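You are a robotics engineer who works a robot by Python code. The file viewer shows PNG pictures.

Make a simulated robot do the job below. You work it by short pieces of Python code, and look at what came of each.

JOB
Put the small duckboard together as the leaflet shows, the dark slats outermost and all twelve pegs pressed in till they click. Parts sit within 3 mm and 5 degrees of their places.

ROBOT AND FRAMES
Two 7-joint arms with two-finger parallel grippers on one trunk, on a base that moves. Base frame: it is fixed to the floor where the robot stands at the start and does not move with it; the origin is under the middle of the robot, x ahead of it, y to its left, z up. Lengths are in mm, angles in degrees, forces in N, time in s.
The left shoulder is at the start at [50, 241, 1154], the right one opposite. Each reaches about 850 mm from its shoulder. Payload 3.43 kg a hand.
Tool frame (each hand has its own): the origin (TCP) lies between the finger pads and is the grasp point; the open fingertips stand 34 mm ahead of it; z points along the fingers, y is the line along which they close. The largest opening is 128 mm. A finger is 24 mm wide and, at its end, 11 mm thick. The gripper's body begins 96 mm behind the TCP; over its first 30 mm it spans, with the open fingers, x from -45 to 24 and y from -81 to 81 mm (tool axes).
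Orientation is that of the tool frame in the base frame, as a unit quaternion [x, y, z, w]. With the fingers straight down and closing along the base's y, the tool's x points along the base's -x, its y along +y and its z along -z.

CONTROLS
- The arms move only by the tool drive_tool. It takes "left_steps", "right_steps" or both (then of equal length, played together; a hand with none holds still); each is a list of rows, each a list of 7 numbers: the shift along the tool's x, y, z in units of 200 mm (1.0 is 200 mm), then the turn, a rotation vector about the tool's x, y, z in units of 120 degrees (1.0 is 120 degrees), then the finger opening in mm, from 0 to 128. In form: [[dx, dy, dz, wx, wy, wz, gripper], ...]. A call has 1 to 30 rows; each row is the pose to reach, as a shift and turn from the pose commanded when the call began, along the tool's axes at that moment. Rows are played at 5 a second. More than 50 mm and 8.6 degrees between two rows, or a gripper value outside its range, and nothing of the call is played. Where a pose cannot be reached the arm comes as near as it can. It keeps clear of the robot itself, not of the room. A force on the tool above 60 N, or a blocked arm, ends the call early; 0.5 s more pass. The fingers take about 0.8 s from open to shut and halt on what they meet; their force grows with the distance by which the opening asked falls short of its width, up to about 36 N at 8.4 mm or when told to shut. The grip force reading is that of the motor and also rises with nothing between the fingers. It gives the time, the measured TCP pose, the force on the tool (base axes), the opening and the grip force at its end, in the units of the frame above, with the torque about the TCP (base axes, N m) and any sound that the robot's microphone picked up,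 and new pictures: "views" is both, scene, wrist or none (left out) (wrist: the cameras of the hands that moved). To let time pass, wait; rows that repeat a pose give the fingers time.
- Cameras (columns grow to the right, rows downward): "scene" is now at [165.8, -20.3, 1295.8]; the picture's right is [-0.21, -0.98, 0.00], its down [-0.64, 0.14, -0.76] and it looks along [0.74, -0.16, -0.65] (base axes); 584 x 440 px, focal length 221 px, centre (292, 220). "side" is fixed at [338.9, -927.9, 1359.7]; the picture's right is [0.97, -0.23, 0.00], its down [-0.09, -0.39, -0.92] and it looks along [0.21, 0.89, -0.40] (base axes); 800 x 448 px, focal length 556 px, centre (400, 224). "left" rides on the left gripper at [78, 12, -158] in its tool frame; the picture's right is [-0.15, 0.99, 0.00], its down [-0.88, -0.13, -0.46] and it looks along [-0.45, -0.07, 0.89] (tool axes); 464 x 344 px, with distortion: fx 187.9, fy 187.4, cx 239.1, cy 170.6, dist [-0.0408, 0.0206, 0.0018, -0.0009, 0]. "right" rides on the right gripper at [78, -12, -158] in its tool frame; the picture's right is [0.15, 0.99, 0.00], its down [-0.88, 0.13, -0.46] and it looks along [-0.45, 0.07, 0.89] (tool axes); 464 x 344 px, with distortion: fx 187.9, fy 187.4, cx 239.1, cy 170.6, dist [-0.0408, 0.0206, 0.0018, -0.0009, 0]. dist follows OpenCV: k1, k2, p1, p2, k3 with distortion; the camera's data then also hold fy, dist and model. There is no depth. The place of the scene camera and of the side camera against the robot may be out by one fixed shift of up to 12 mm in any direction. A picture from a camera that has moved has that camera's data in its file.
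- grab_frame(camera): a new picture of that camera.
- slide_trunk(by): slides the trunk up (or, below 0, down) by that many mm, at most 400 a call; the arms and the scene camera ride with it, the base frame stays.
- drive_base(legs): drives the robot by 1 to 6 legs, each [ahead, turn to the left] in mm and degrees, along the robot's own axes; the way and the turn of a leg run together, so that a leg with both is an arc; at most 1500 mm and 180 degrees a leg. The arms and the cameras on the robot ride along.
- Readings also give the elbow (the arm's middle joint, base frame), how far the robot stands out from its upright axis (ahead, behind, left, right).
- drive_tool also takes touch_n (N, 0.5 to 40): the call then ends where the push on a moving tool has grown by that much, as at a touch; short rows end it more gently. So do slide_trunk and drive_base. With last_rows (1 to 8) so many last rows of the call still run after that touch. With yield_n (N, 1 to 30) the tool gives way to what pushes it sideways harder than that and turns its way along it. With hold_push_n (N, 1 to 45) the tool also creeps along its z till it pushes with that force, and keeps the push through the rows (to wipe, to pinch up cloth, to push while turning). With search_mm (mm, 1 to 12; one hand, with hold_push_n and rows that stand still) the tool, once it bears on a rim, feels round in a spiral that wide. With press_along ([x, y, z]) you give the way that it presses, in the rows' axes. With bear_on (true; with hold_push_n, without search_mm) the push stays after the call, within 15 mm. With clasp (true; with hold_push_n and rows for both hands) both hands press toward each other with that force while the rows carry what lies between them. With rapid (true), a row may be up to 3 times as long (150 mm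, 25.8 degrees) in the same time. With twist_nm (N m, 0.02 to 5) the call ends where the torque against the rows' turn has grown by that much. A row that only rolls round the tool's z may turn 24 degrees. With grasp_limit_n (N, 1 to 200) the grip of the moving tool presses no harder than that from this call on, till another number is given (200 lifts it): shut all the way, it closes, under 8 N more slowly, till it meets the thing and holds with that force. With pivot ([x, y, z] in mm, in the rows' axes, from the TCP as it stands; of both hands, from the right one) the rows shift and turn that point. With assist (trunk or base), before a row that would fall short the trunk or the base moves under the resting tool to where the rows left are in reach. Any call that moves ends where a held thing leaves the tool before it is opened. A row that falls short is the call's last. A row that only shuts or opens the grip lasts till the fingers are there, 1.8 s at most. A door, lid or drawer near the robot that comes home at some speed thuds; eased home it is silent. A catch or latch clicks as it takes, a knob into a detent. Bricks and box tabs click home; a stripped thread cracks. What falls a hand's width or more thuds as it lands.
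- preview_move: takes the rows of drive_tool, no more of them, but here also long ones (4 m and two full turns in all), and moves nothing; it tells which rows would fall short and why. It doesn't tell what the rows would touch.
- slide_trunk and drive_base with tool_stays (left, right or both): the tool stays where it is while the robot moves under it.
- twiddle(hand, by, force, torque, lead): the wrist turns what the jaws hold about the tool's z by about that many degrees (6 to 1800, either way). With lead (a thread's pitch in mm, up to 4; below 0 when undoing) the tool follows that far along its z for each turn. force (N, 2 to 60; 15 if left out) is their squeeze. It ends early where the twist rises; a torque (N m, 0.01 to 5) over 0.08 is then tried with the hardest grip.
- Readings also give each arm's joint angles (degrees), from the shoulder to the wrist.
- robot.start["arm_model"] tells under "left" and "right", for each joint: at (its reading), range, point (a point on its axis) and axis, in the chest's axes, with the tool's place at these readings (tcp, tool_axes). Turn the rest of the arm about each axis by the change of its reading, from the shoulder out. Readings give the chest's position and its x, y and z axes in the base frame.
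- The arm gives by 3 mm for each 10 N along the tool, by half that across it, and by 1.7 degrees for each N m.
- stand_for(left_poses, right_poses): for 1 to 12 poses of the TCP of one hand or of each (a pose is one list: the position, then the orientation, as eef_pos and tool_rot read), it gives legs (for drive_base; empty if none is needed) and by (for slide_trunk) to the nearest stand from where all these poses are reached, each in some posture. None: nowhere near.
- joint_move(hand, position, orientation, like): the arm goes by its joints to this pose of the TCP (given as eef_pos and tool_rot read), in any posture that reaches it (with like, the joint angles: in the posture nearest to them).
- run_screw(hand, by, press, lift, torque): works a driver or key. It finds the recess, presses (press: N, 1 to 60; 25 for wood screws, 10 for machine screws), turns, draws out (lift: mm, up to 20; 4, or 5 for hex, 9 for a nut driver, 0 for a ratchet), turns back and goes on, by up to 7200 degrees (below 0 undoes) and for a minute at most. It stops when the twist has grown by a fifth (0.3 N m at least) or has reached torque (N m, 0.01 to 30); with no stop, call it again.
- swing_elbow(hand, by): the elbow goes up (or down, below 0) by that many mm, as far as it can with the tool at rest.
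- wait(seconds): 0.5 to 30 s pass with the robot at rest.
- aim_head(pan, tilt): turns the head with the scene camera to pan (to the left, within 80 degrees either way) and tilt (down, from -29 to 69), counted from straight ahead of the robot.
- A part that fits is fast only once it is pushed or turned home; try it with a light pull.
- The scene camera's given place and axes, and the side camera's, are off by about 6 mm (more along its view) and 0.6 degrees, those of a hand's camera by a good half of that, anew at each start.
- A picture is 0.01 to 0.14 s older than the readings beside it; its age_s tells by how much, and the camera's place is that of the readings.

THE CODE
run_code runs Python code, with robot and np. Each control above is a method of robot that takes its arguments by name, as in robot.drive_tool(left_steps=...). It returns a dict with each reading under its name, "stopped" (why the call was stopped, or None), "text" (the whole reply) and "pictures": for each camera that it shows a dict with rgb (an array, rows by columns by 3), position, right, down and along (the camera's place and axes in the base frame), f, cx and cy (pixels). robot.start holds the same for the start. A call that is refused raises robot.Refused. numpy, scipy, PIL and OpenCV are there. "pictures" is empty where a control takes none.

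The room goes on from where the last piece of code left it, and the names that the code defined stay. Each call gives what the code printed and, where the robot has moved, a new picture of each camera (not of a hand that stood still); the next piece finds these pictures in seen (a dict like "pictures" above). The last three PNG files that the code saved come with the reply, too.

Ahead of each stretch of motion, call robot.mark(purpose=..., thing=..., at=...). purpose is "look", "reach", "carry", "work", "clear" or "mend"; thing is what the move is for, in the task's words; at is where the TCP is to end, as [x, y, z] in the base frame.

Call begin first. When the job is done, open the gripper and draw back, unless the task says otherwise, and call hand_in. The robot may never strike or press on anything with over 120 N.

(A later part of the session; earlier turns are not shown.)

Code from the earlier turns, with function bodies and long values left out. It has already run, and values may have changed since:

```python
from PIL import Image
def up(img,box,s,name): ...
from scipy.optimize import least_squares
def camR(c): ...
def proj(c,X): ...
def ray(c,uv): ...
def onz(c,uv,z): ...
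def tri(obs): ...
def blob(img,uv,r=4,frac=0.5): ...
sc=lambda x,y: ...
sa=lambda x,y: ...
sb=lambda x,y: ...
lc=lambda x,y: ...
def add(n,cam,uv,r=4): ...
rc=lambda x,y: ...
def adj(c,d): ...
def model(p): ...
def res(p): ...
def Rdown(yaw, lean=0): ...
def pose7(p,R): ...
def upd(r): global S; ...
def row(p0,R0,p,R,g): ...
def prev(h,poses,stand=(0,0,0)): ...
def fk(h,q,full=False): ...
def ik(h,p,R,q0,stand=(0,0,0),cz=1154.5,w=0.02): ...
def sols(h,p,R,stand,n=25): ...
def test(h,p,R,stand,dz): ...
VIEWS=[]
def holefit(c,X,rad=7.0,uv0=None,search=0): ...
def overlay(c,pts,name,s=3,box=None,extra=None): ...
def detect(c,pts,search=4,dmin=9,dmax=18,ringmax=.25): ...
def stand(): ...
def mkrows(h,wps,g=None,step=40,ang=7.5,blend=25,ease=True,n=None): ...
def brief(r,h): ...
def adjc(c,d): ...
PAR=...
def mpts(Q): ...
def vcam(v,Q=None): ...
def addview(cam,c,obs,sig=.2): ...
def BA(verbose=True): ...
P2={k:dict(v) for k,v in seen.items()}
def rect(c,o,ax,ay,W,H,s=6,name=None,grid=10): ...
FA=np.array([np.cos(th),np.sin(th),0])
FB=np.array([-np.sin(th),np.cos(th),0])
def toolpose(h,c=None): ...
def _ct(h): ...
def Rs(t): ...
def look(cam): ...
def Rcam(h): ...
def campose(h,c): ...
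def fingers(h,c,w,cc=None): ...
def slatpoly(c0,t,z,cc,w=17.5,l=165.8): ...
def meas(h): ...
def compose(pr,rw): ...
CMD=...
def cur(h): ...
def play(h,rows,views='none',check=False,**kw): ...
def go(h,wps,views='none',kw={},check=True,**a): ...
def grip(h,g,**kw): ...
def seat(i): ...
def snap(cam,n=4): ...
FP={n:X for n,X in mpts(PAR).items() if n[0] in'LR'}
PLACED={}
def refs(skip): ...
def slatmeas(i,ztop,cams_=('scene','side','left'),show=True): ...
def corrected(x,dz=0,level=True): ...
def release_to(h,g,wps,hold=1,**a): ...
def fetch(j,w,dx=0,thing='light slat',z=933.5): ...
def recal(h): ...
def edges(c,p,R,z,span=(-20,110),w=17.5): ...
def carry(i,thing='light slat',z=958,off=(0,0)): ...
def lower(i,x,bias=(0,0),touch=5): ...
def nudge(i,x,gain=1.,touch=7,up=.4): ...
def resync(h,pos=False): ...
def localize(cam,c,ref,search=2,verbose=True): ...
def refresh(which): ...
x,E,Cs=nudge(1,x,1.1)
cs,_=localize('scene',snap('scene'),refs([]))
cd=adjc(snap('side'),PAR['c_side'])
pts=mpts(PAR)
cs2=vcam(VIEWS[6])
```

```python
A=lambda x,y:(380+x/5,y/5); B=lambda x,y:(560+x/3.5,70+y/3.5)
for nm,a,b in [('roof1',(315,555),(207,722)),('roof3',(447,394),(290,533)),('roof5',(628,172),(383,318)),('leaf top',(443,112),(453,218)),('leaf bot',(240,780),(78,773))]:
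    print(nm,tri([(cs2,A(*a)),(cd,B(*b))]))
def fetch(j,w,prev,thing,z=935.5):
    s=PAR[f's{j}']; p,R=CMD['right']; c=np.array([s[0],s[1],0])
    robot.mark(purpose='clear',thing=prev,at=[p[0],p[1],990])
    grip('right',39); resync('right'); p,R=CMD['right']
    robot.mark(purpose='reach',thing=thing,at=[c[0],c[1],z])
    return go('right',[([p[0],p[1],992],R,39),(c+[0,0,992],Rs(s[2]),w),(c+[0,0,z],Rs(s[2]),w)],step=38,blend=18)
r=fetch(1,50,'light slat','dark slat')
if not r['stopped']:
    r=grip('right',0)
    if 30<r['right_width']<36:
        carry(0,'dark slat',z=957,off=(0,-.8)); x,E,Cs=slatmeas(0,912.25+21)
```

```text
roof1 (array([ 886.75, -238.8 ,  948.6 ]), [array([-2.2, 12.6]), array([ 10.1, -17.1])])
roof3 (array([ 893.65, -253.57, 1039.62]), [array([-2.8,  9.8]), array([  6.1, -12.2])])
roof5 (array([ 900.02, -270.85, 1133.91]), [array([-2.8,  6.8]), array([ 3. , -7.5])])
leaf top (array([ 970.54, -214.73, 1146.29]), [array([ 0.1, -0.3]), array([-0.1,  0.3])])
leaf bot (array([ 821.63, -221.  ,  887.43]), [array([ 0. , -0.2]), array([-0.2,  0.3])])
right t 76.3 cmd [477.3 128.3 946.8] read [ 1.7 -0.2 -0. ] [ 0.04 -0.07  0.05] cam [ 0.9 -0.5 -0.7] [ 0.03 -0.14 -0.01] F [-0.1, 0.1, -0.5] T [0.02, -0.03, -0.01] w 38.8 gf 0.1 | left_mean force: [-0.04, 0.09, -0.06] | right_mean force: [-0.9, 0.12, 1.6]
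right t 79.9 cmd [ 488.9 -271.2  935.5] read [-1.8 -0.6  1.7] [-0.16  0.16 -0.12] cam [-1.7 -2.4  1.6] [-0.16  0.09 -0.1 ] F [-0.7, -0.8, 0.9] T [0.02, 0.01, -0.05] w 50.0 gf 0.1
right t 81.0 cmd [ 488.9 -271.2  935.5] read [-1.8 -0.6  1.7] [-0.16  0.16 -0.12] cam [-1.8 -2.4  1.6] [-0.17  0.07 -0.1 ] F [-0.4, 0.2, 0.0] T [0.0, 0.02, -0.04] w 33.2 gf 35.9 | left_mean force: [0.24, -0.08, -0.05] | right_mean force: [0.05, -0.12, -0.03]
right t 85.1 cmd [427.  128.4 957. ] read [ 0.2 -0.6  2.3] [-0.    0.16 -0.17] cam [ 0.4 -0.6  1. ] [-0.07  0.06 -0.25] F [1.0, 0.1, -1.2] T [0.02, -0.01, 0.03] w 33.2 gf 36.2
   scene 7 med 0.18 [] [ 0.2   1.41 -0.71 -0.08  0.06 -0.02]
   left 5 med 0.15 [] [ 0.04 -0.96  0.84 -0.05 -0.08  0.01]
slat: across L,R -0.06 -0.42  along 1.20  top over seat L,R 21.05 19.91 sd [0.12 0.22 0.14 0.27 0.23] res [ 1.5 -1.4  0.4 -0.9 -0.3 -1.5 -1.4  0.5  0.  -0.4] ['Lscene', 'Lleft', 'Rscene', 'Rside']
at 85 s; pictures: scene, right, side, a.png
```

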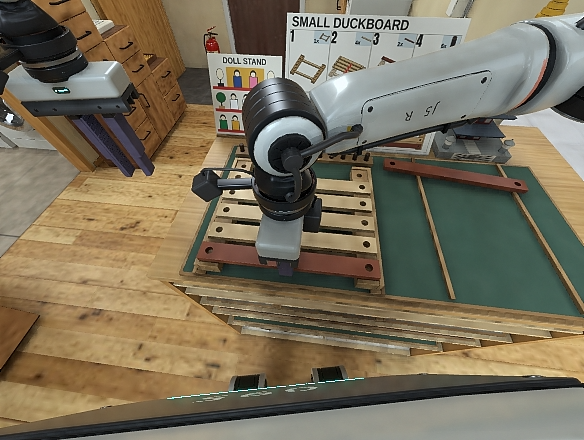

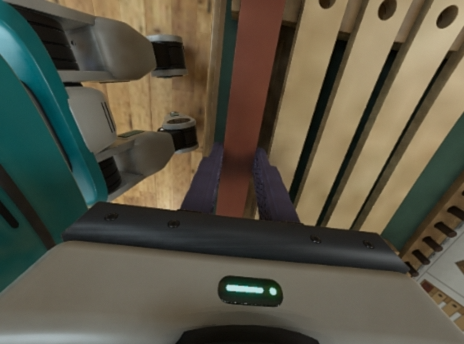

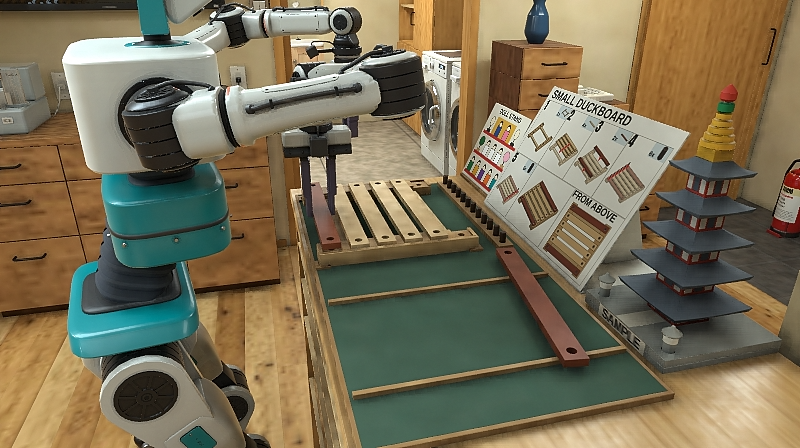

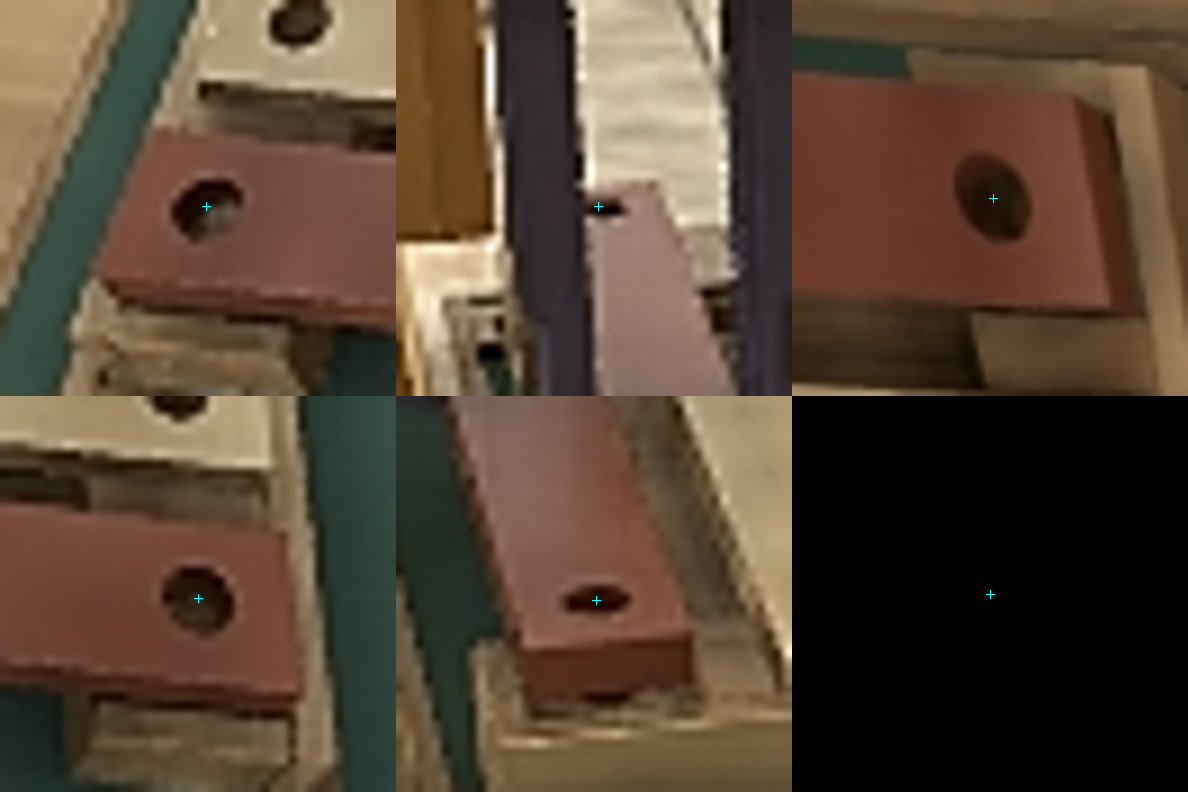

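```python
x[2]=1.2
x,E,Cs=lower(0,x,(0.1,0.15))
```

```text
right t 86.6 cmd [427.3 126.1 956.3] read [-0.8  0.   0.4] [0.08 0.05 0.  ] cam [ 0.8 -0.  -0.4] [-0.08 -0.05 -0.  ] F [0.4, 0.3, 1.7] T [0.03, 0.03, 0.05] w 33.2 gf 36.2 | stopped: stopped in row 5 (right hand): the force on the tool changed by as much as was asked; the commanded pose now lies on the row's line, as far along as the tool got | stopped in row 5 (right hand): the force on the tool changed by as much as was asked; the commanded pose now lies on the row's line, as far along as the tool got
   scene 6 med 0.10 [] [-0.13  1.61 -0.78 -0.09  0.04  0.01]
   left 5 med 0.14 [] [ 0.05 -0.95  0.79 -0.05 -0.08  0.01]
slat: across L,R -0.98 -1.26  along 0.06  top over seat L,R 17.27 16.82 sd [0.12 0.21 0.13 0.26 0.26] res [ 0.1 -1.1  0.7 -0.7  0.9 -1.5 -1.1  1.   1.1  0.9] ['Lscene', 'Lleft', 'Rscene', 'Rside']
at 87 s; pictures: scene, side, a.png
```

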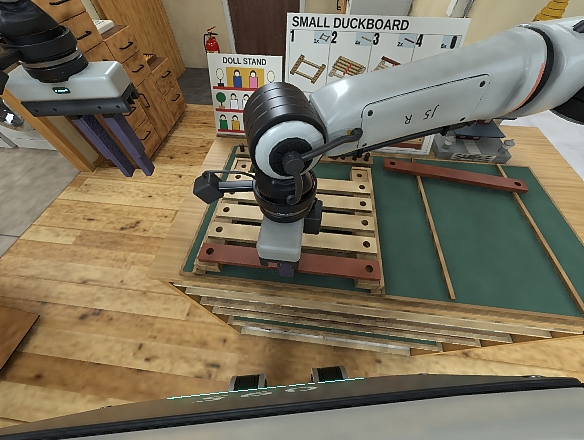

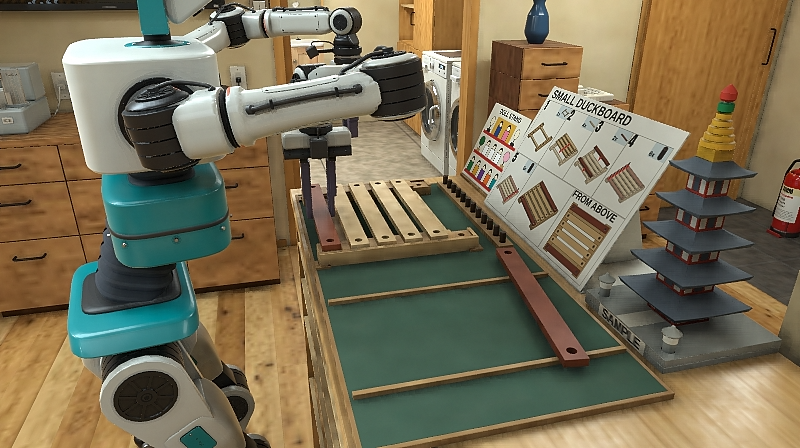

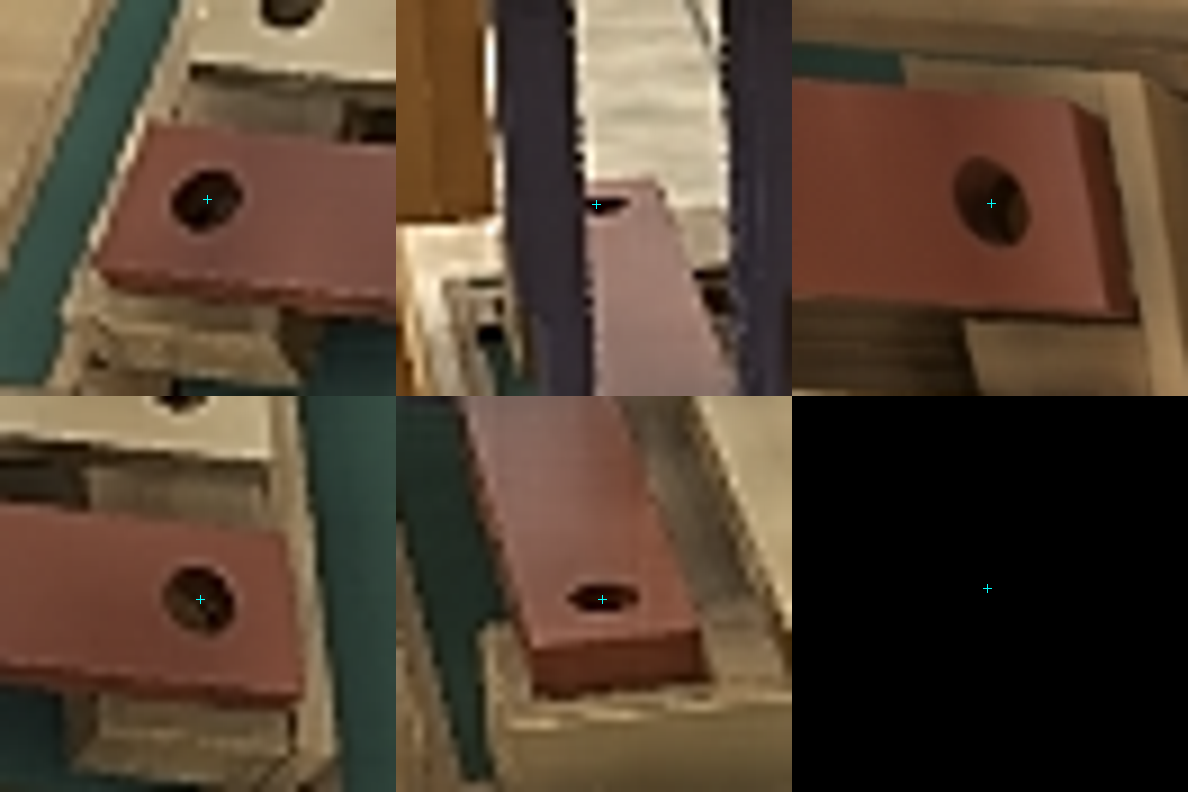

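```python
x,E,Cs=nudge(0,x,1.0)
```

```text
right t 88.4 cmd [428.4 126.  949.3] read [0.9 0.7 1.4] [ 0.08 -0.11  0.11] cam [1.2 1.7 0.3] [-0.07  0.02 -0.07] F [0.3, -0.6, 5.0] T [-0.08, 0.05, 0.1] w 33.2 gf 35.7
   scene 6 med 0.10 [] [-0.13  1.35 -0.65 -0.07  0.04  0.02]
   left 5 med 0.15 [] [ 0.1  -0.9   0.76 -0.05 -0.08  0.01]
slat: across L,R 0.49 1.01  along 0.49  top over seat L,R 12.51 12.06 sd [0.12 0.26 0.12 0.26 0.26] res [ 0.3 -1.1  0.6 -0.7  0.6 -2.2 -1.6  0.9 -0.5 -0.6] ['Lscene', 'Lleft', 'Rscene', 'Rside']
at 88 s; pictures: scene, right, side, a.png
```

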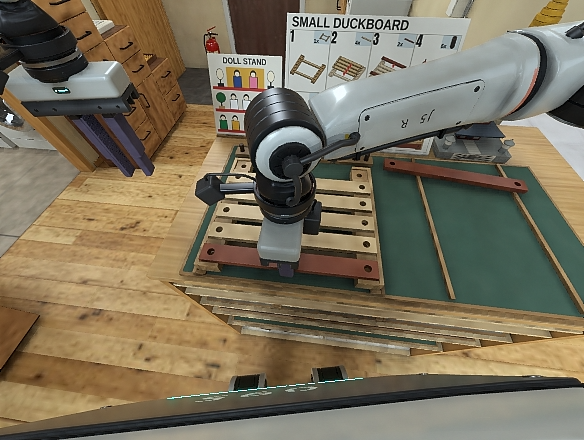

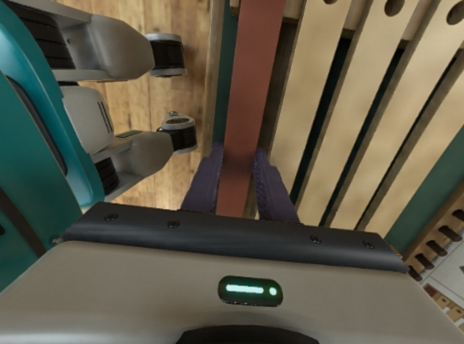

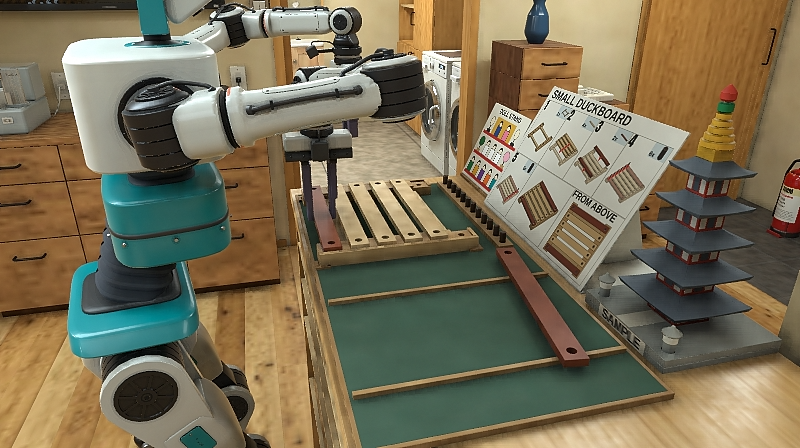

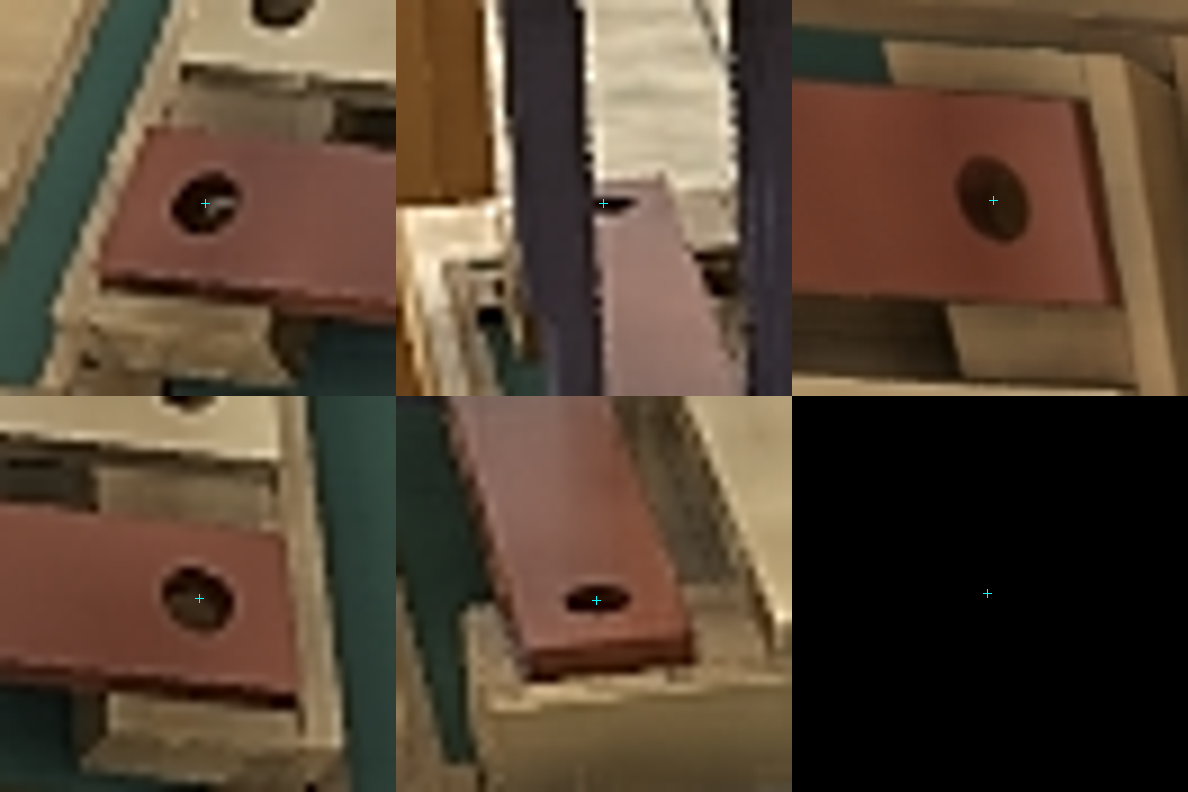

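```python
PLACED[0]=E
r=fetch(5,50,'dark slat','dark slat')
if not r['stopped']:
    r=grip('right',0)
    if 30<r['right_width']<36:
        carry(5,'dark slat',z=957.5,off=(0,-.8)); PLACED[5]=None; refresh([1,4]); del PLACED[5]; x,E,Cs=slatmeas(5,912.25+21)
```

```text
right t 89.6 cmd [428.4 126.  949.3] read [0.9 0.8 1.4] [ 0.08 -0.11  0.11] cam [1.2 1.7 0.3] [-0.06  0.03 -0.08] F [-0.3, 0.2, -0.1] T [0.0, -0.03, 0.02] w 38.7 gf 0.0 | left_mean force: [0.06, -0.05, -0.18] | right_mean force: [-0.37, -0.01, 0.19]
right t 93.6 cmd [ 721.6 -246.3  935.5] read [-0.2  0.6 -0.8] [-0.17 -0.15  0.26] cam [ 0.1  2.6 -3.4] [-0.19 -0.16  0.37] F [0.0, 0.7, 0.3] T [-0.02, 0.01, 0.04] w 50.0 gf 0.1
right t 94.6 cmd [ 721.6 -246.3  935.5] read [-0.2  0.6 -0.7] [-0.17 -0.15  0.26] cam [ 0.1  2.6 -3.3] [-0.19 -0.19  0.32] F [0.2, -0.5, 0.8] T [-0.02, 0.04, -0.01] w 33.0 gf 36.0 | left_mean force: [0.08, -0.07, 0.14] | right_mean force: [0.04, 0.16, 0.17]
right t 98.3 cmd [677.9 132.8 957.5] read [0.9 1.9 1.5] [-0.08  0.08 -0.17] cam [ 0.8  0.2 -0.7] [-0.05 -0.05 -0.07] F [0.4, 0.0, -0.2] T [0.04, 0.02, 0.0] w 33.0 gf 35.9
   scene 6 med 0.07 [] [-0.29 -0.34 -0.43  0.1   0.02  0.02]
   left 4 med 0.10 [] [ 0.18 -0.88  0.68 -0.08 -0.06 -0.01]
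slat: across L,R 0.61 0.98  along -0.42  top over seat L,R 12.02 11.99 sd [0.14 0.18 0.14 0.25 0.23] res [-1.   0.4 -1.4  0.1  0.   0.7  0.9 -0.5 -0.3  0.5  0.  -0. ] ['Lscene', 'Lside', 'Lleft', 'Rscene', 'Rside']
   scene 8 med 0.10 [('R2', 0.4)] [-0.3  -0.14 -0.79  0.07  0.02  0.03]
   left 4 med 0.06 [] [ 0.4  -0.87  0.24 -0.02 -0.06 -0.02]
slat: across L,R 0.05 0.04  along -0.70  top over seat L,R 12.00 12.20 sd [0.25 0.23 0.15 0.3  0.23] res [ 0.7 -0.3 -0.4 -0.6  0.3 -0.2 -0.1 -0.7 -0.4  0.4 -0.   0.1] ['Lscene', 'Lside', 'Lleft', 'Rscene', 'Rside']
   scene 10 med 0.08 [('R2', 0.4)] [-0.52 -0.   -0.76  0.05 -0.01  0.03]
   left 5 med 0.03 [] [ 0.38 -0.88  0.27 -0.03 -0.06 -0.01]
slat: across L,R 0.76 1.38  along 0.38  top over seat L,R 22.69 21.79 sd [0.35 0.23 0.16 0.36 0.23] res [ 0.3 -1.   0.2 -0.7  0.1 -0.2 -0.1  0.1  0.6  0.3] ['Lscene', 'Lleft', 'Rscene', 'Rside']
at 98 s; pictures: scene, right, side, a.png
```

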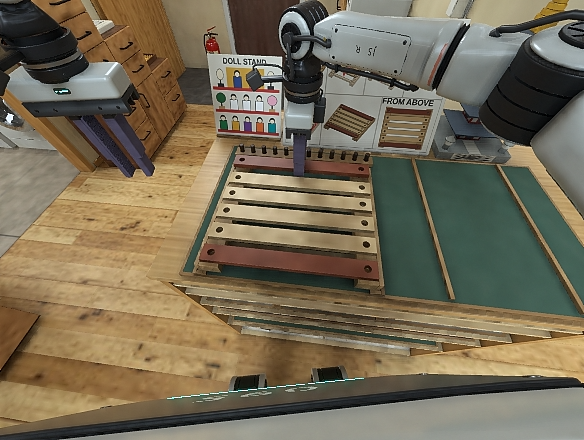

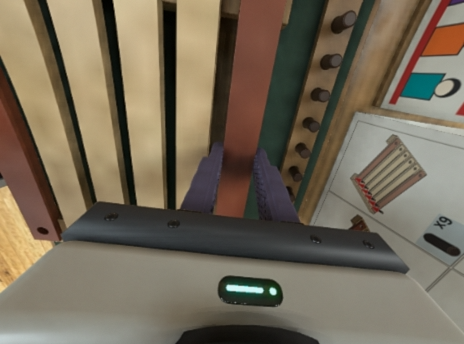

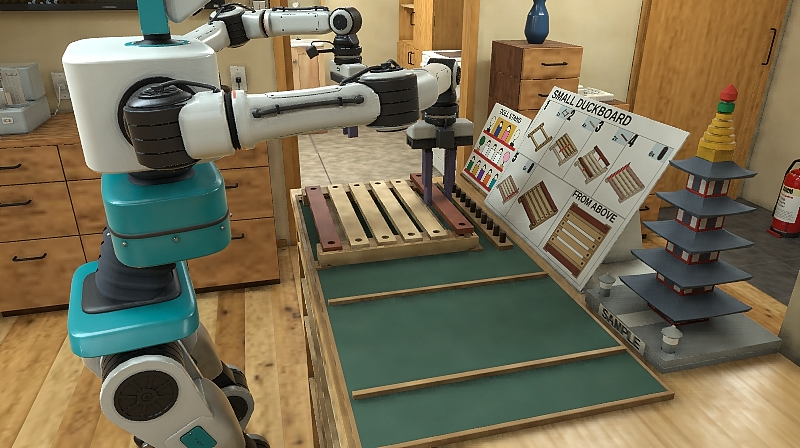

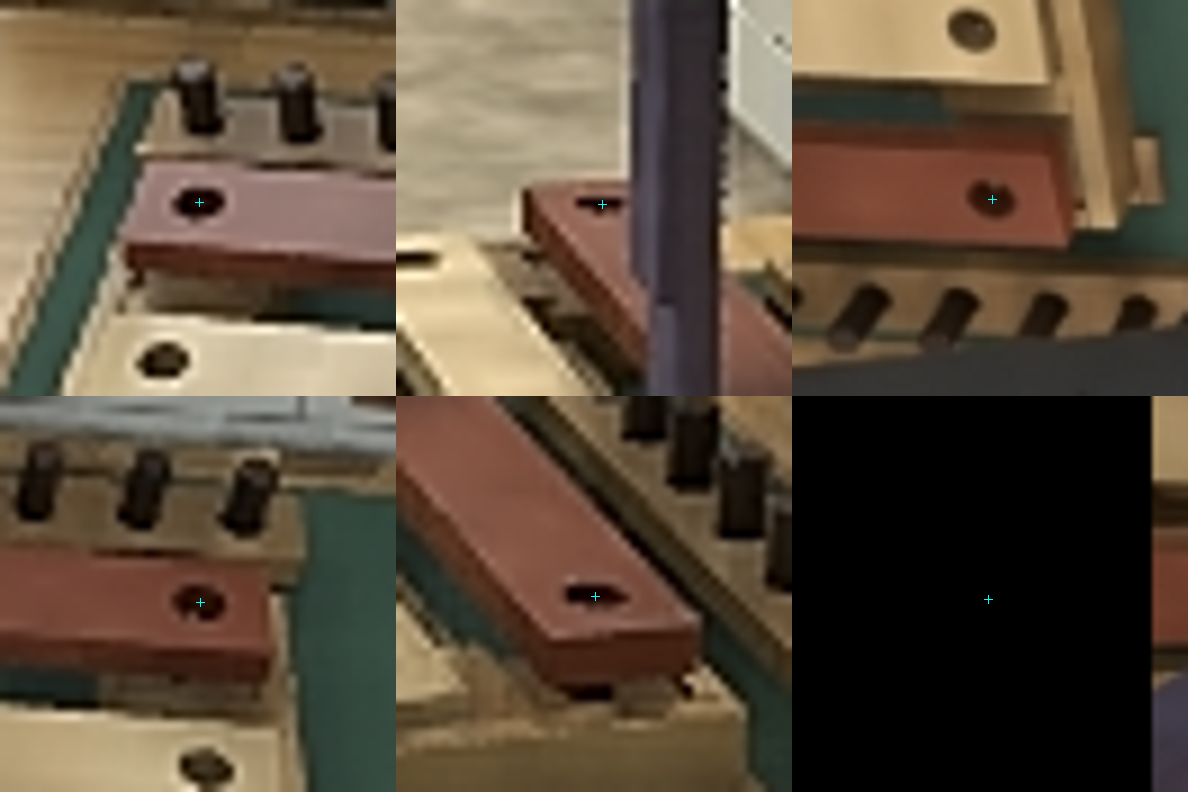

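```python
x,E,Cs=lower(5,x,(-0.4,-0.25))
if max(x[3:])>13.5: x,E,Cs=nudge(5,x,1.0)
```

```text
right t 100.1 cmd [677.6 133.5 952.2] read [-0.2  0.3  0.9] [ 0.02  0.06 -0.03] cam [ 0.2 -0.3 -0.9] [-0.02 -0.06  0.03] F [-0.7, 0.0, 0.9] T [-0.15, 0.03, -0.02] w 33.0 gf 36.1 | stopped: stopped in row 7 (right hand): the force on the tool changed by as much as was asked; the commanded pose now lies on the row's line, as far along as the tool got | stopped in row 7 (right hand): the force on the tool changed by as much as was asked; the commanded pose now lies on the row's line, as far along as the tool got
   scene 10 med 0.08 [('R2', 0.5)] [-0.33 -0.29 -1.08  0.08  0.    0.03]
   left 5 med 0.02 [] [ 0.28 -0.91  0.5  -0.03 -0.05 -0.03]
slat: across L,R -1.40 -0.12  along -0.41  top over seat L,R 17.24 17.00 sd [0.35 0.23 0.16 0.36 0.23] res [ 0.2 -0.1  0.1 -0.1 -0.1 -0.1 -0.   0.1  1.1  1. ] ['Lscene', 'Lleft', 'Rscene', 'Rside']
right t 101.8 cmd [678.  133.5 952.5] read [-0.2 -0.1  1.3] [ 0.06  0.02 -0.04] cam [ 0.2  0.1 -1.3] [-0.06 -0.02  0.04] F [0.3, 0.8, 0.9] T [-0.11, -0.02, -0.02] w 33.0 gf 35.7 | stopped: stopped in row 6 (right hand): the force on the tool changed by as much as was asked; the commanded pose now lies on the row's line, as far along as the tool got | stopped in row 6 (right hand): the force on the tool changed by as much as was asked; the commanded pose now lies on the row's line, as far along as the tool got
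   scene 10 med 0.08 [('R2', 0.5)] [-0.37 -0.23 -1.03  0.08  0.01  0.04]
   left 5 med 0.02 [] [ 0.31 -0.92  0.5  -0.02 -0.05 -0.03]
slat: across L,R -1.13 -0.12  along 0.17  top over seat L,R 17.06 16.94 sd [0.35 0.24 0.16 0.36 0.24] res [-0.2 -0.2  0.3 -0.2  0.4 -0.7 -0.3  0.6  1.   1. ] ['Lscene', 'Lleft', 'Rscene', 'Rside']
at 102 s; pictures: scene, right, side, a.png
```

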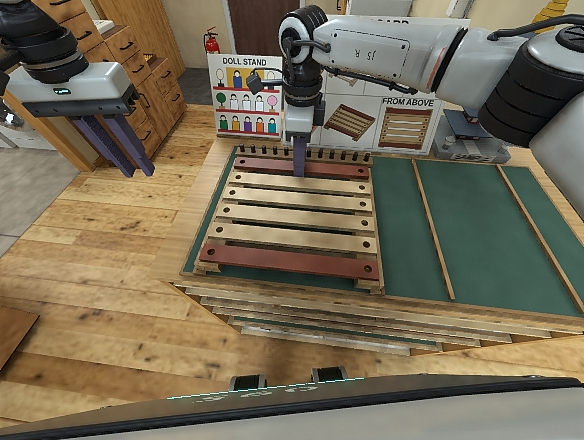

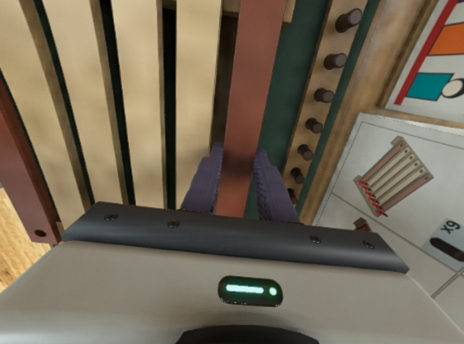

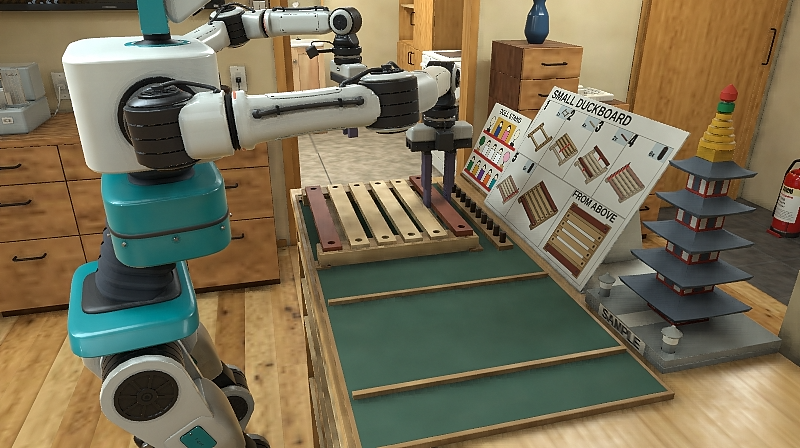

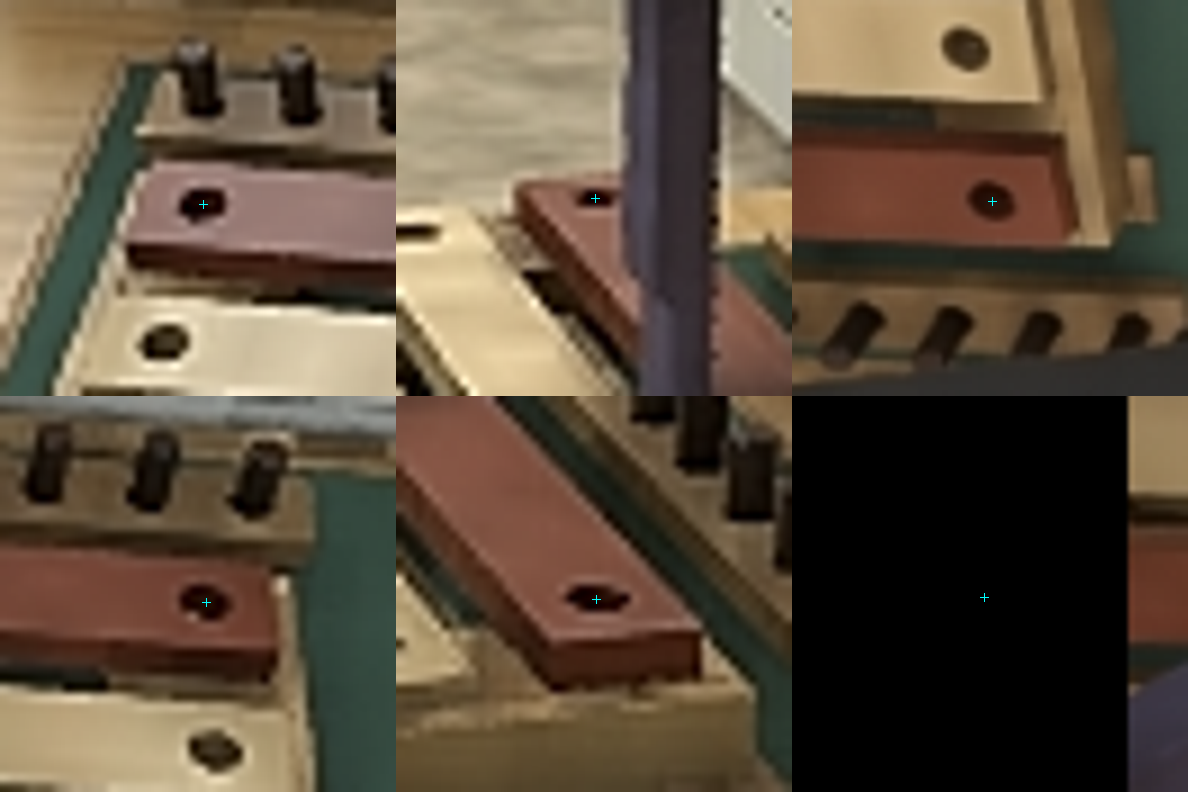

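```python
cd=snap('side',6); g0=P2['side']['rgb'].astype(np.float32).mean(2); g1=cd['rgb'].astype(np.float32).mean(2)
def shift(g0,g1,box):
    x0,y0,x1,y1=box; yy,xx=np.mgrid[y0:y1,x0:x1].astype(np.float32); a=g0[y0:y1,x0:x1]
    from scipy.ndimage import map_coordinates,gaussian_filter
    A=gaussian_filter(g0,.7)[y0:y1,x0:x1]; G=gaussian_filter(g1,.7)
    s=least_squares(lambda v:(map_coordinates(G,[yy+v[1],xx+v[0]],order=3)*v[2]+v[3]-A).ravel(),[0.01,0.01,1,0],loss='soft_l1',f_scale=3,diff_step=None); return s.x[:2].round(2)
for nm,b in [('beam far end',(473,238,484,250)),('beam near end',(313,255,324,268)),('leaflet',(560,215,600,260)),('rack',(490,228,515,248)),('tray',(640,380,680,405))]: print(nm,shift(g0,g1,b))
a=np.array(Image.fromarray(P2['side']['rgb']).crop((430,215,500,260)).resize((980,630),Image.BICUBIC)); b=np.array(Image.fromarray(cd['rgb']).crop((430,215,500,260)).resize((980,630),Image.BICUBIC))
Image.fromarray(np.vstack([a,b])).save('a.png')
cl,_=localize('left',snap('left'),refs([5]))
Image.fromarray(np.hstack([rect(cl,FP['L5']+[0,0,dz],-FB,-FA,(-35,35),(-40,60),8) for dz in(5,17)])).save('b.png')
c=snap('right'); up(c['rgb'],(170,0,330,80),8,'c.png')
```

```text
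beam far end [-0.18  0.16]
beam near end [0.44 0.54]
leaflet [0.01 0.01]
rack [0.01 0.01]
tray [ 0.04 -0.  ]
   left 5 med 0.03 [] [ 0.31 -0.93  0.51 -0.02 -0.05 -0.03]
at 102 s; pictures: a.png, b.png, c.png
```

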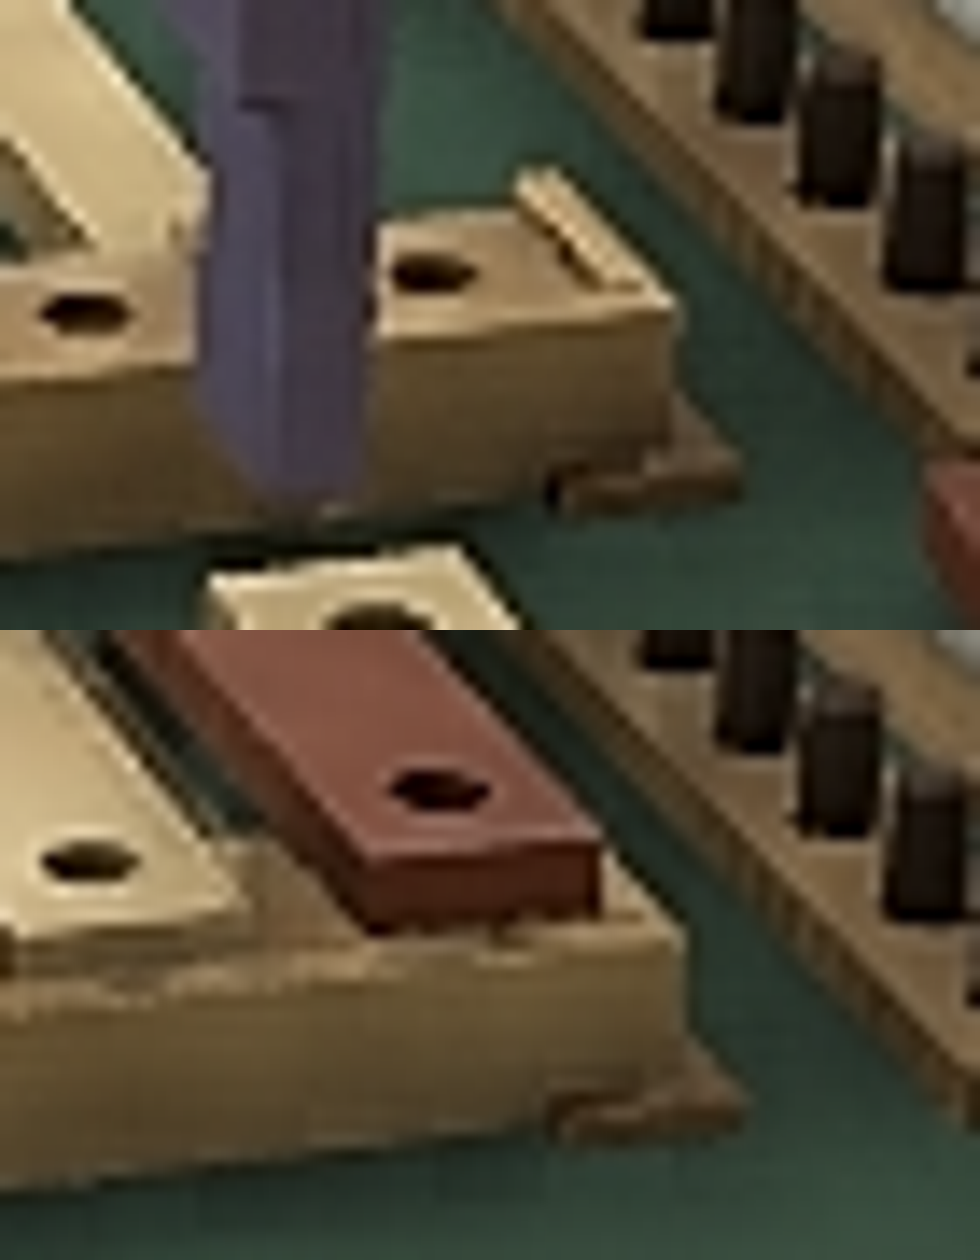

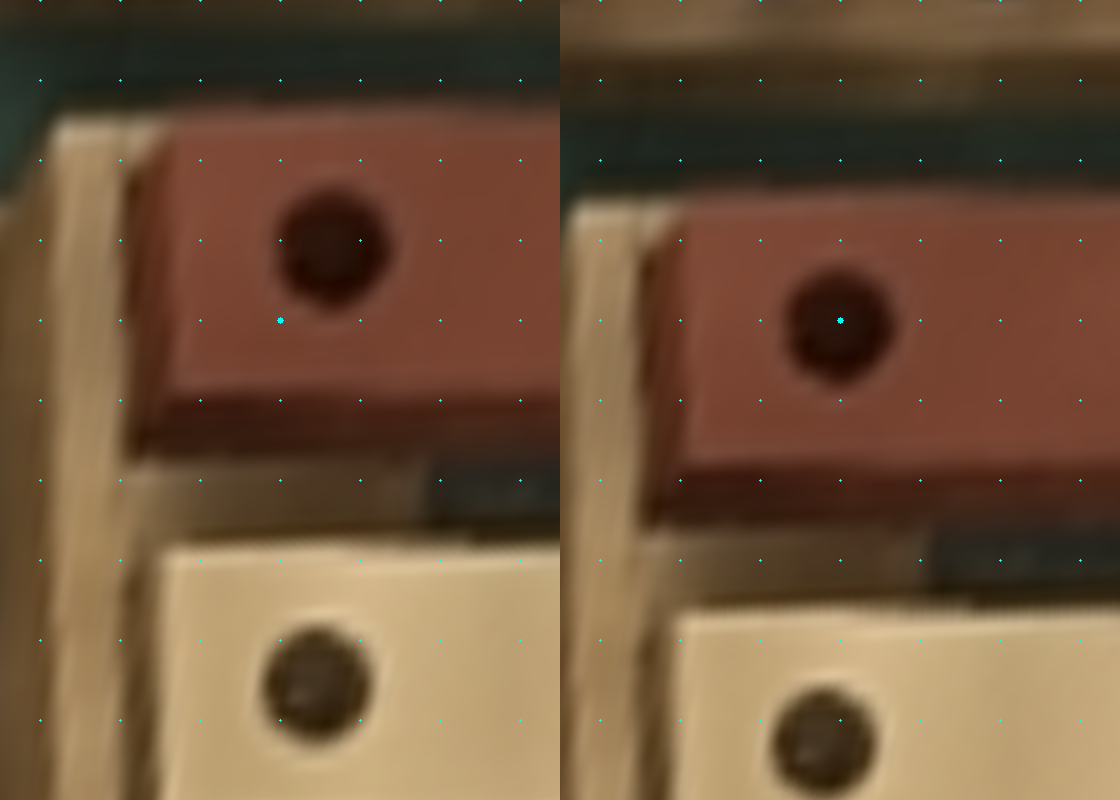

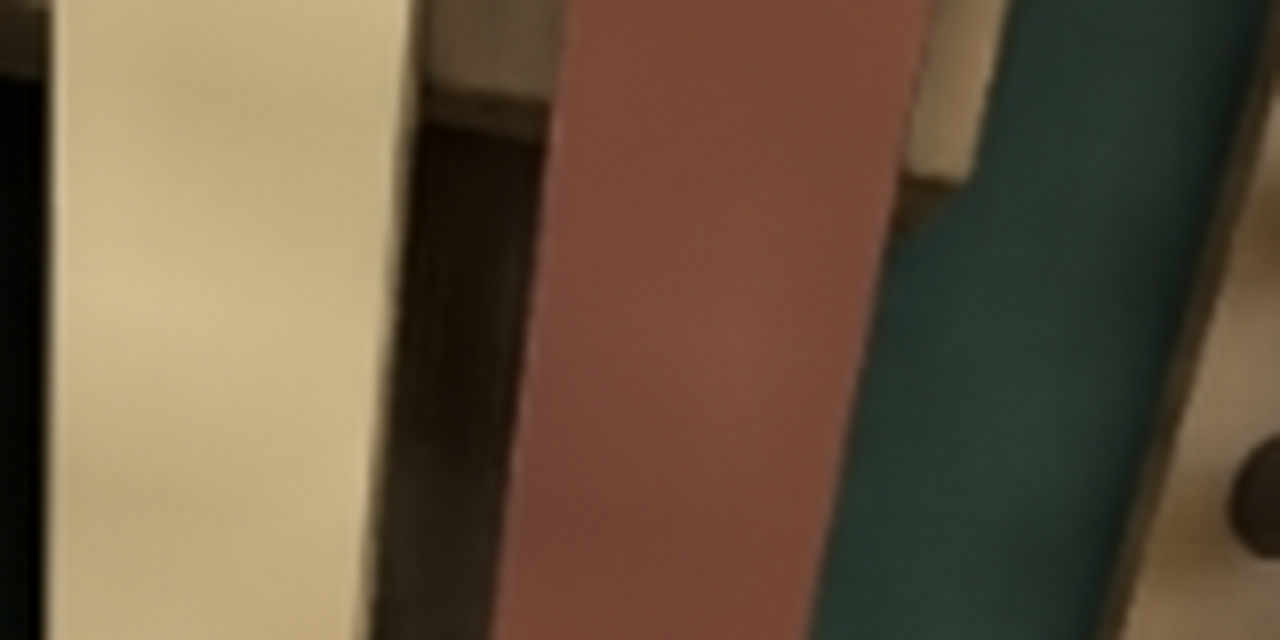

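```python
for n in FP: FP[n]=FP[n]+FA*(0.5 if n[0]=='L' else 0.9)
x=x-[.5,.9,0,0,0]
x,E,Cs=nudge(5,x,1.1)
```

```text
right t 104.1 cmd [679.1 134.4 947.3] read [-0.3  0.4  1. ] [ 0.04 -0.01 -0.02] cam [ 0.3 -0.4 -1. ] [-0.04  0.01  0.02] F [-3.9, -1.1, -0.3] T [-0.03, 0.06, 0.26] w 33.0 gf 35.5 | stopped: stopped in row 7 (right hand): the force on the tool changed by as much as was asked; the commanded pose now lies on the row's line, as far along as the tool got | stopped in row 7 (right hand): the force on the tool changed by as much as was asked; the commanded pose now lies on the row's line, as far along as the tool got
   scene 10 med 0.07 [('R2', 0.5)] [-0.42  0.18 -0.92  0.04  0.    0.04]
   left 5 med 0.07 [] [ 0.39 -0.75  0.41 -0.05 -0.05 -0.04]
slat: across L,R 0.08 0.34  along 0.35  top over seat L,R 12.44 12.31 sd [0.35 0.23 0.16 0.37 0.23] res [ 0.1 -0.6  0.1 -0.4  0.1 -0.1 -0.   0.  -0.5 -0.6] ['Lscene', 'Lleft', 'Rscene', 'Rside']
at 104 s; pictures: scene, right, side, a.png
```

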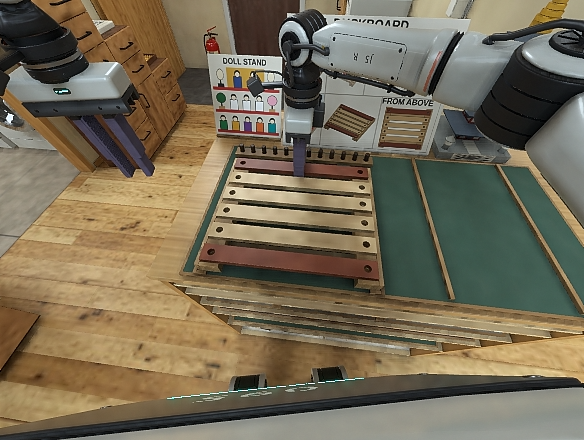

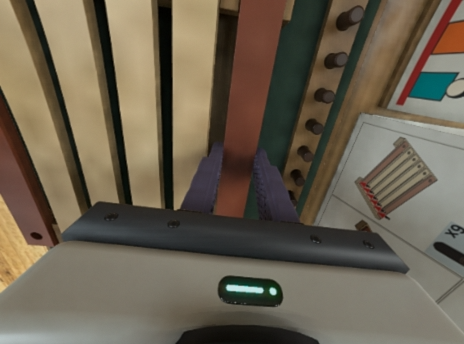

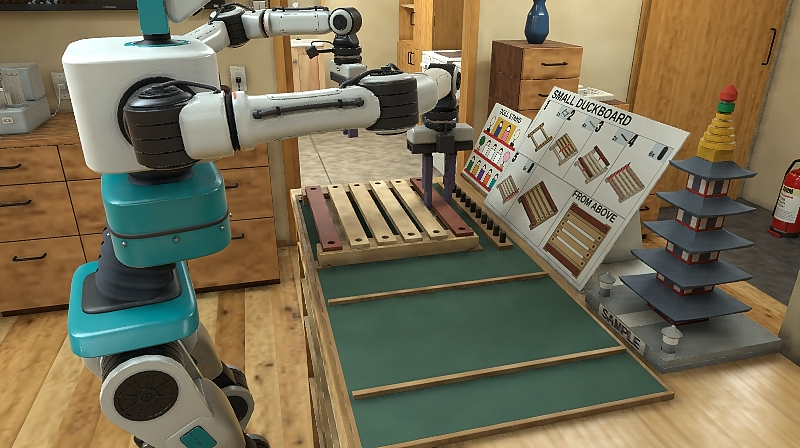

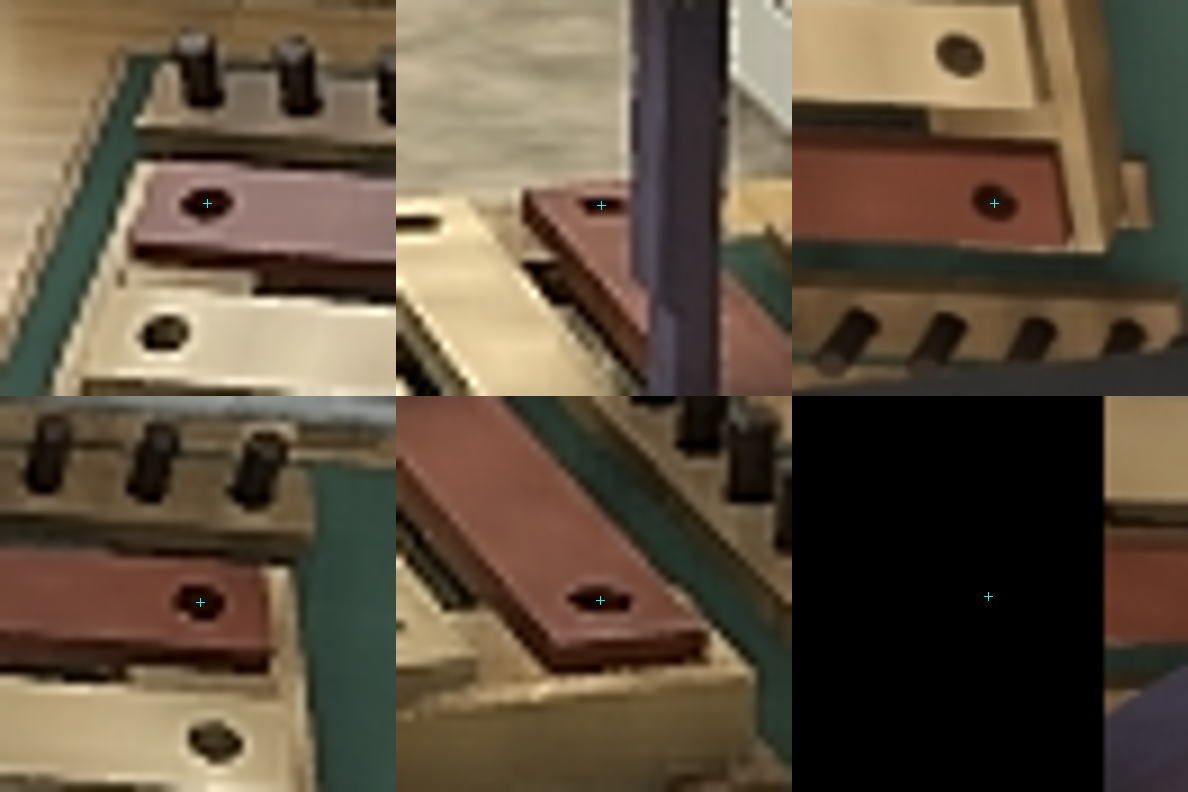

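```python
PLACED[5]=E
PR5=snap('right',6); up(PR5['rgb'],(270,0,390,210),6,'a.png')
p,R=CMD['right']
robot.mark(purpose='clear',thing='dark slat',at=[640,-120,1020])
grip('right',39); resync('right'); p,R=CMD['right']
r=go('right',[([p[0],p[1],1000],R,39),([640,-120,1020],Rdown(1,0),24)],step=38,blend=18)
PR6=snap('right',6); up(PR6['rgb'],(200,20,464,230),5,'b.png')
up(snap('side',6)['rgb'],(435,165,525,255),12,'c.png')
```

```text
right t 105.1 cmd [679.1 134.4 947.3] read [ 0.8 -0.5 -0.2] [ 0.04 -0.5  -0.5 ] cam [ 0.9 -1.1 -1.2] [-0.02 -0.49 -0.43] F [0.5, 0.5, -0.2] T [-0.02, -0.01, -0.02] w 39.1 gf 0.0 | left_mean force: [-0.24, 0.18, 0.2] | right_mean force: [-1.33, -0.45, 0.47]
right t 108.6 cmd [ 640. -120. 1020.] read [ 1.8 -0.6 -0.7] [-0.    0.11  0.26] cam [ 2.3  1.7 -2. ] [0.05 0.07 0.29] F [0.6, -0.3, 0.3] T [0.02, 0.01, -0.01] w 24.0 gf 0.0
at 109 s; pictures: scene, right, side, a.png, b.png, c.png
```

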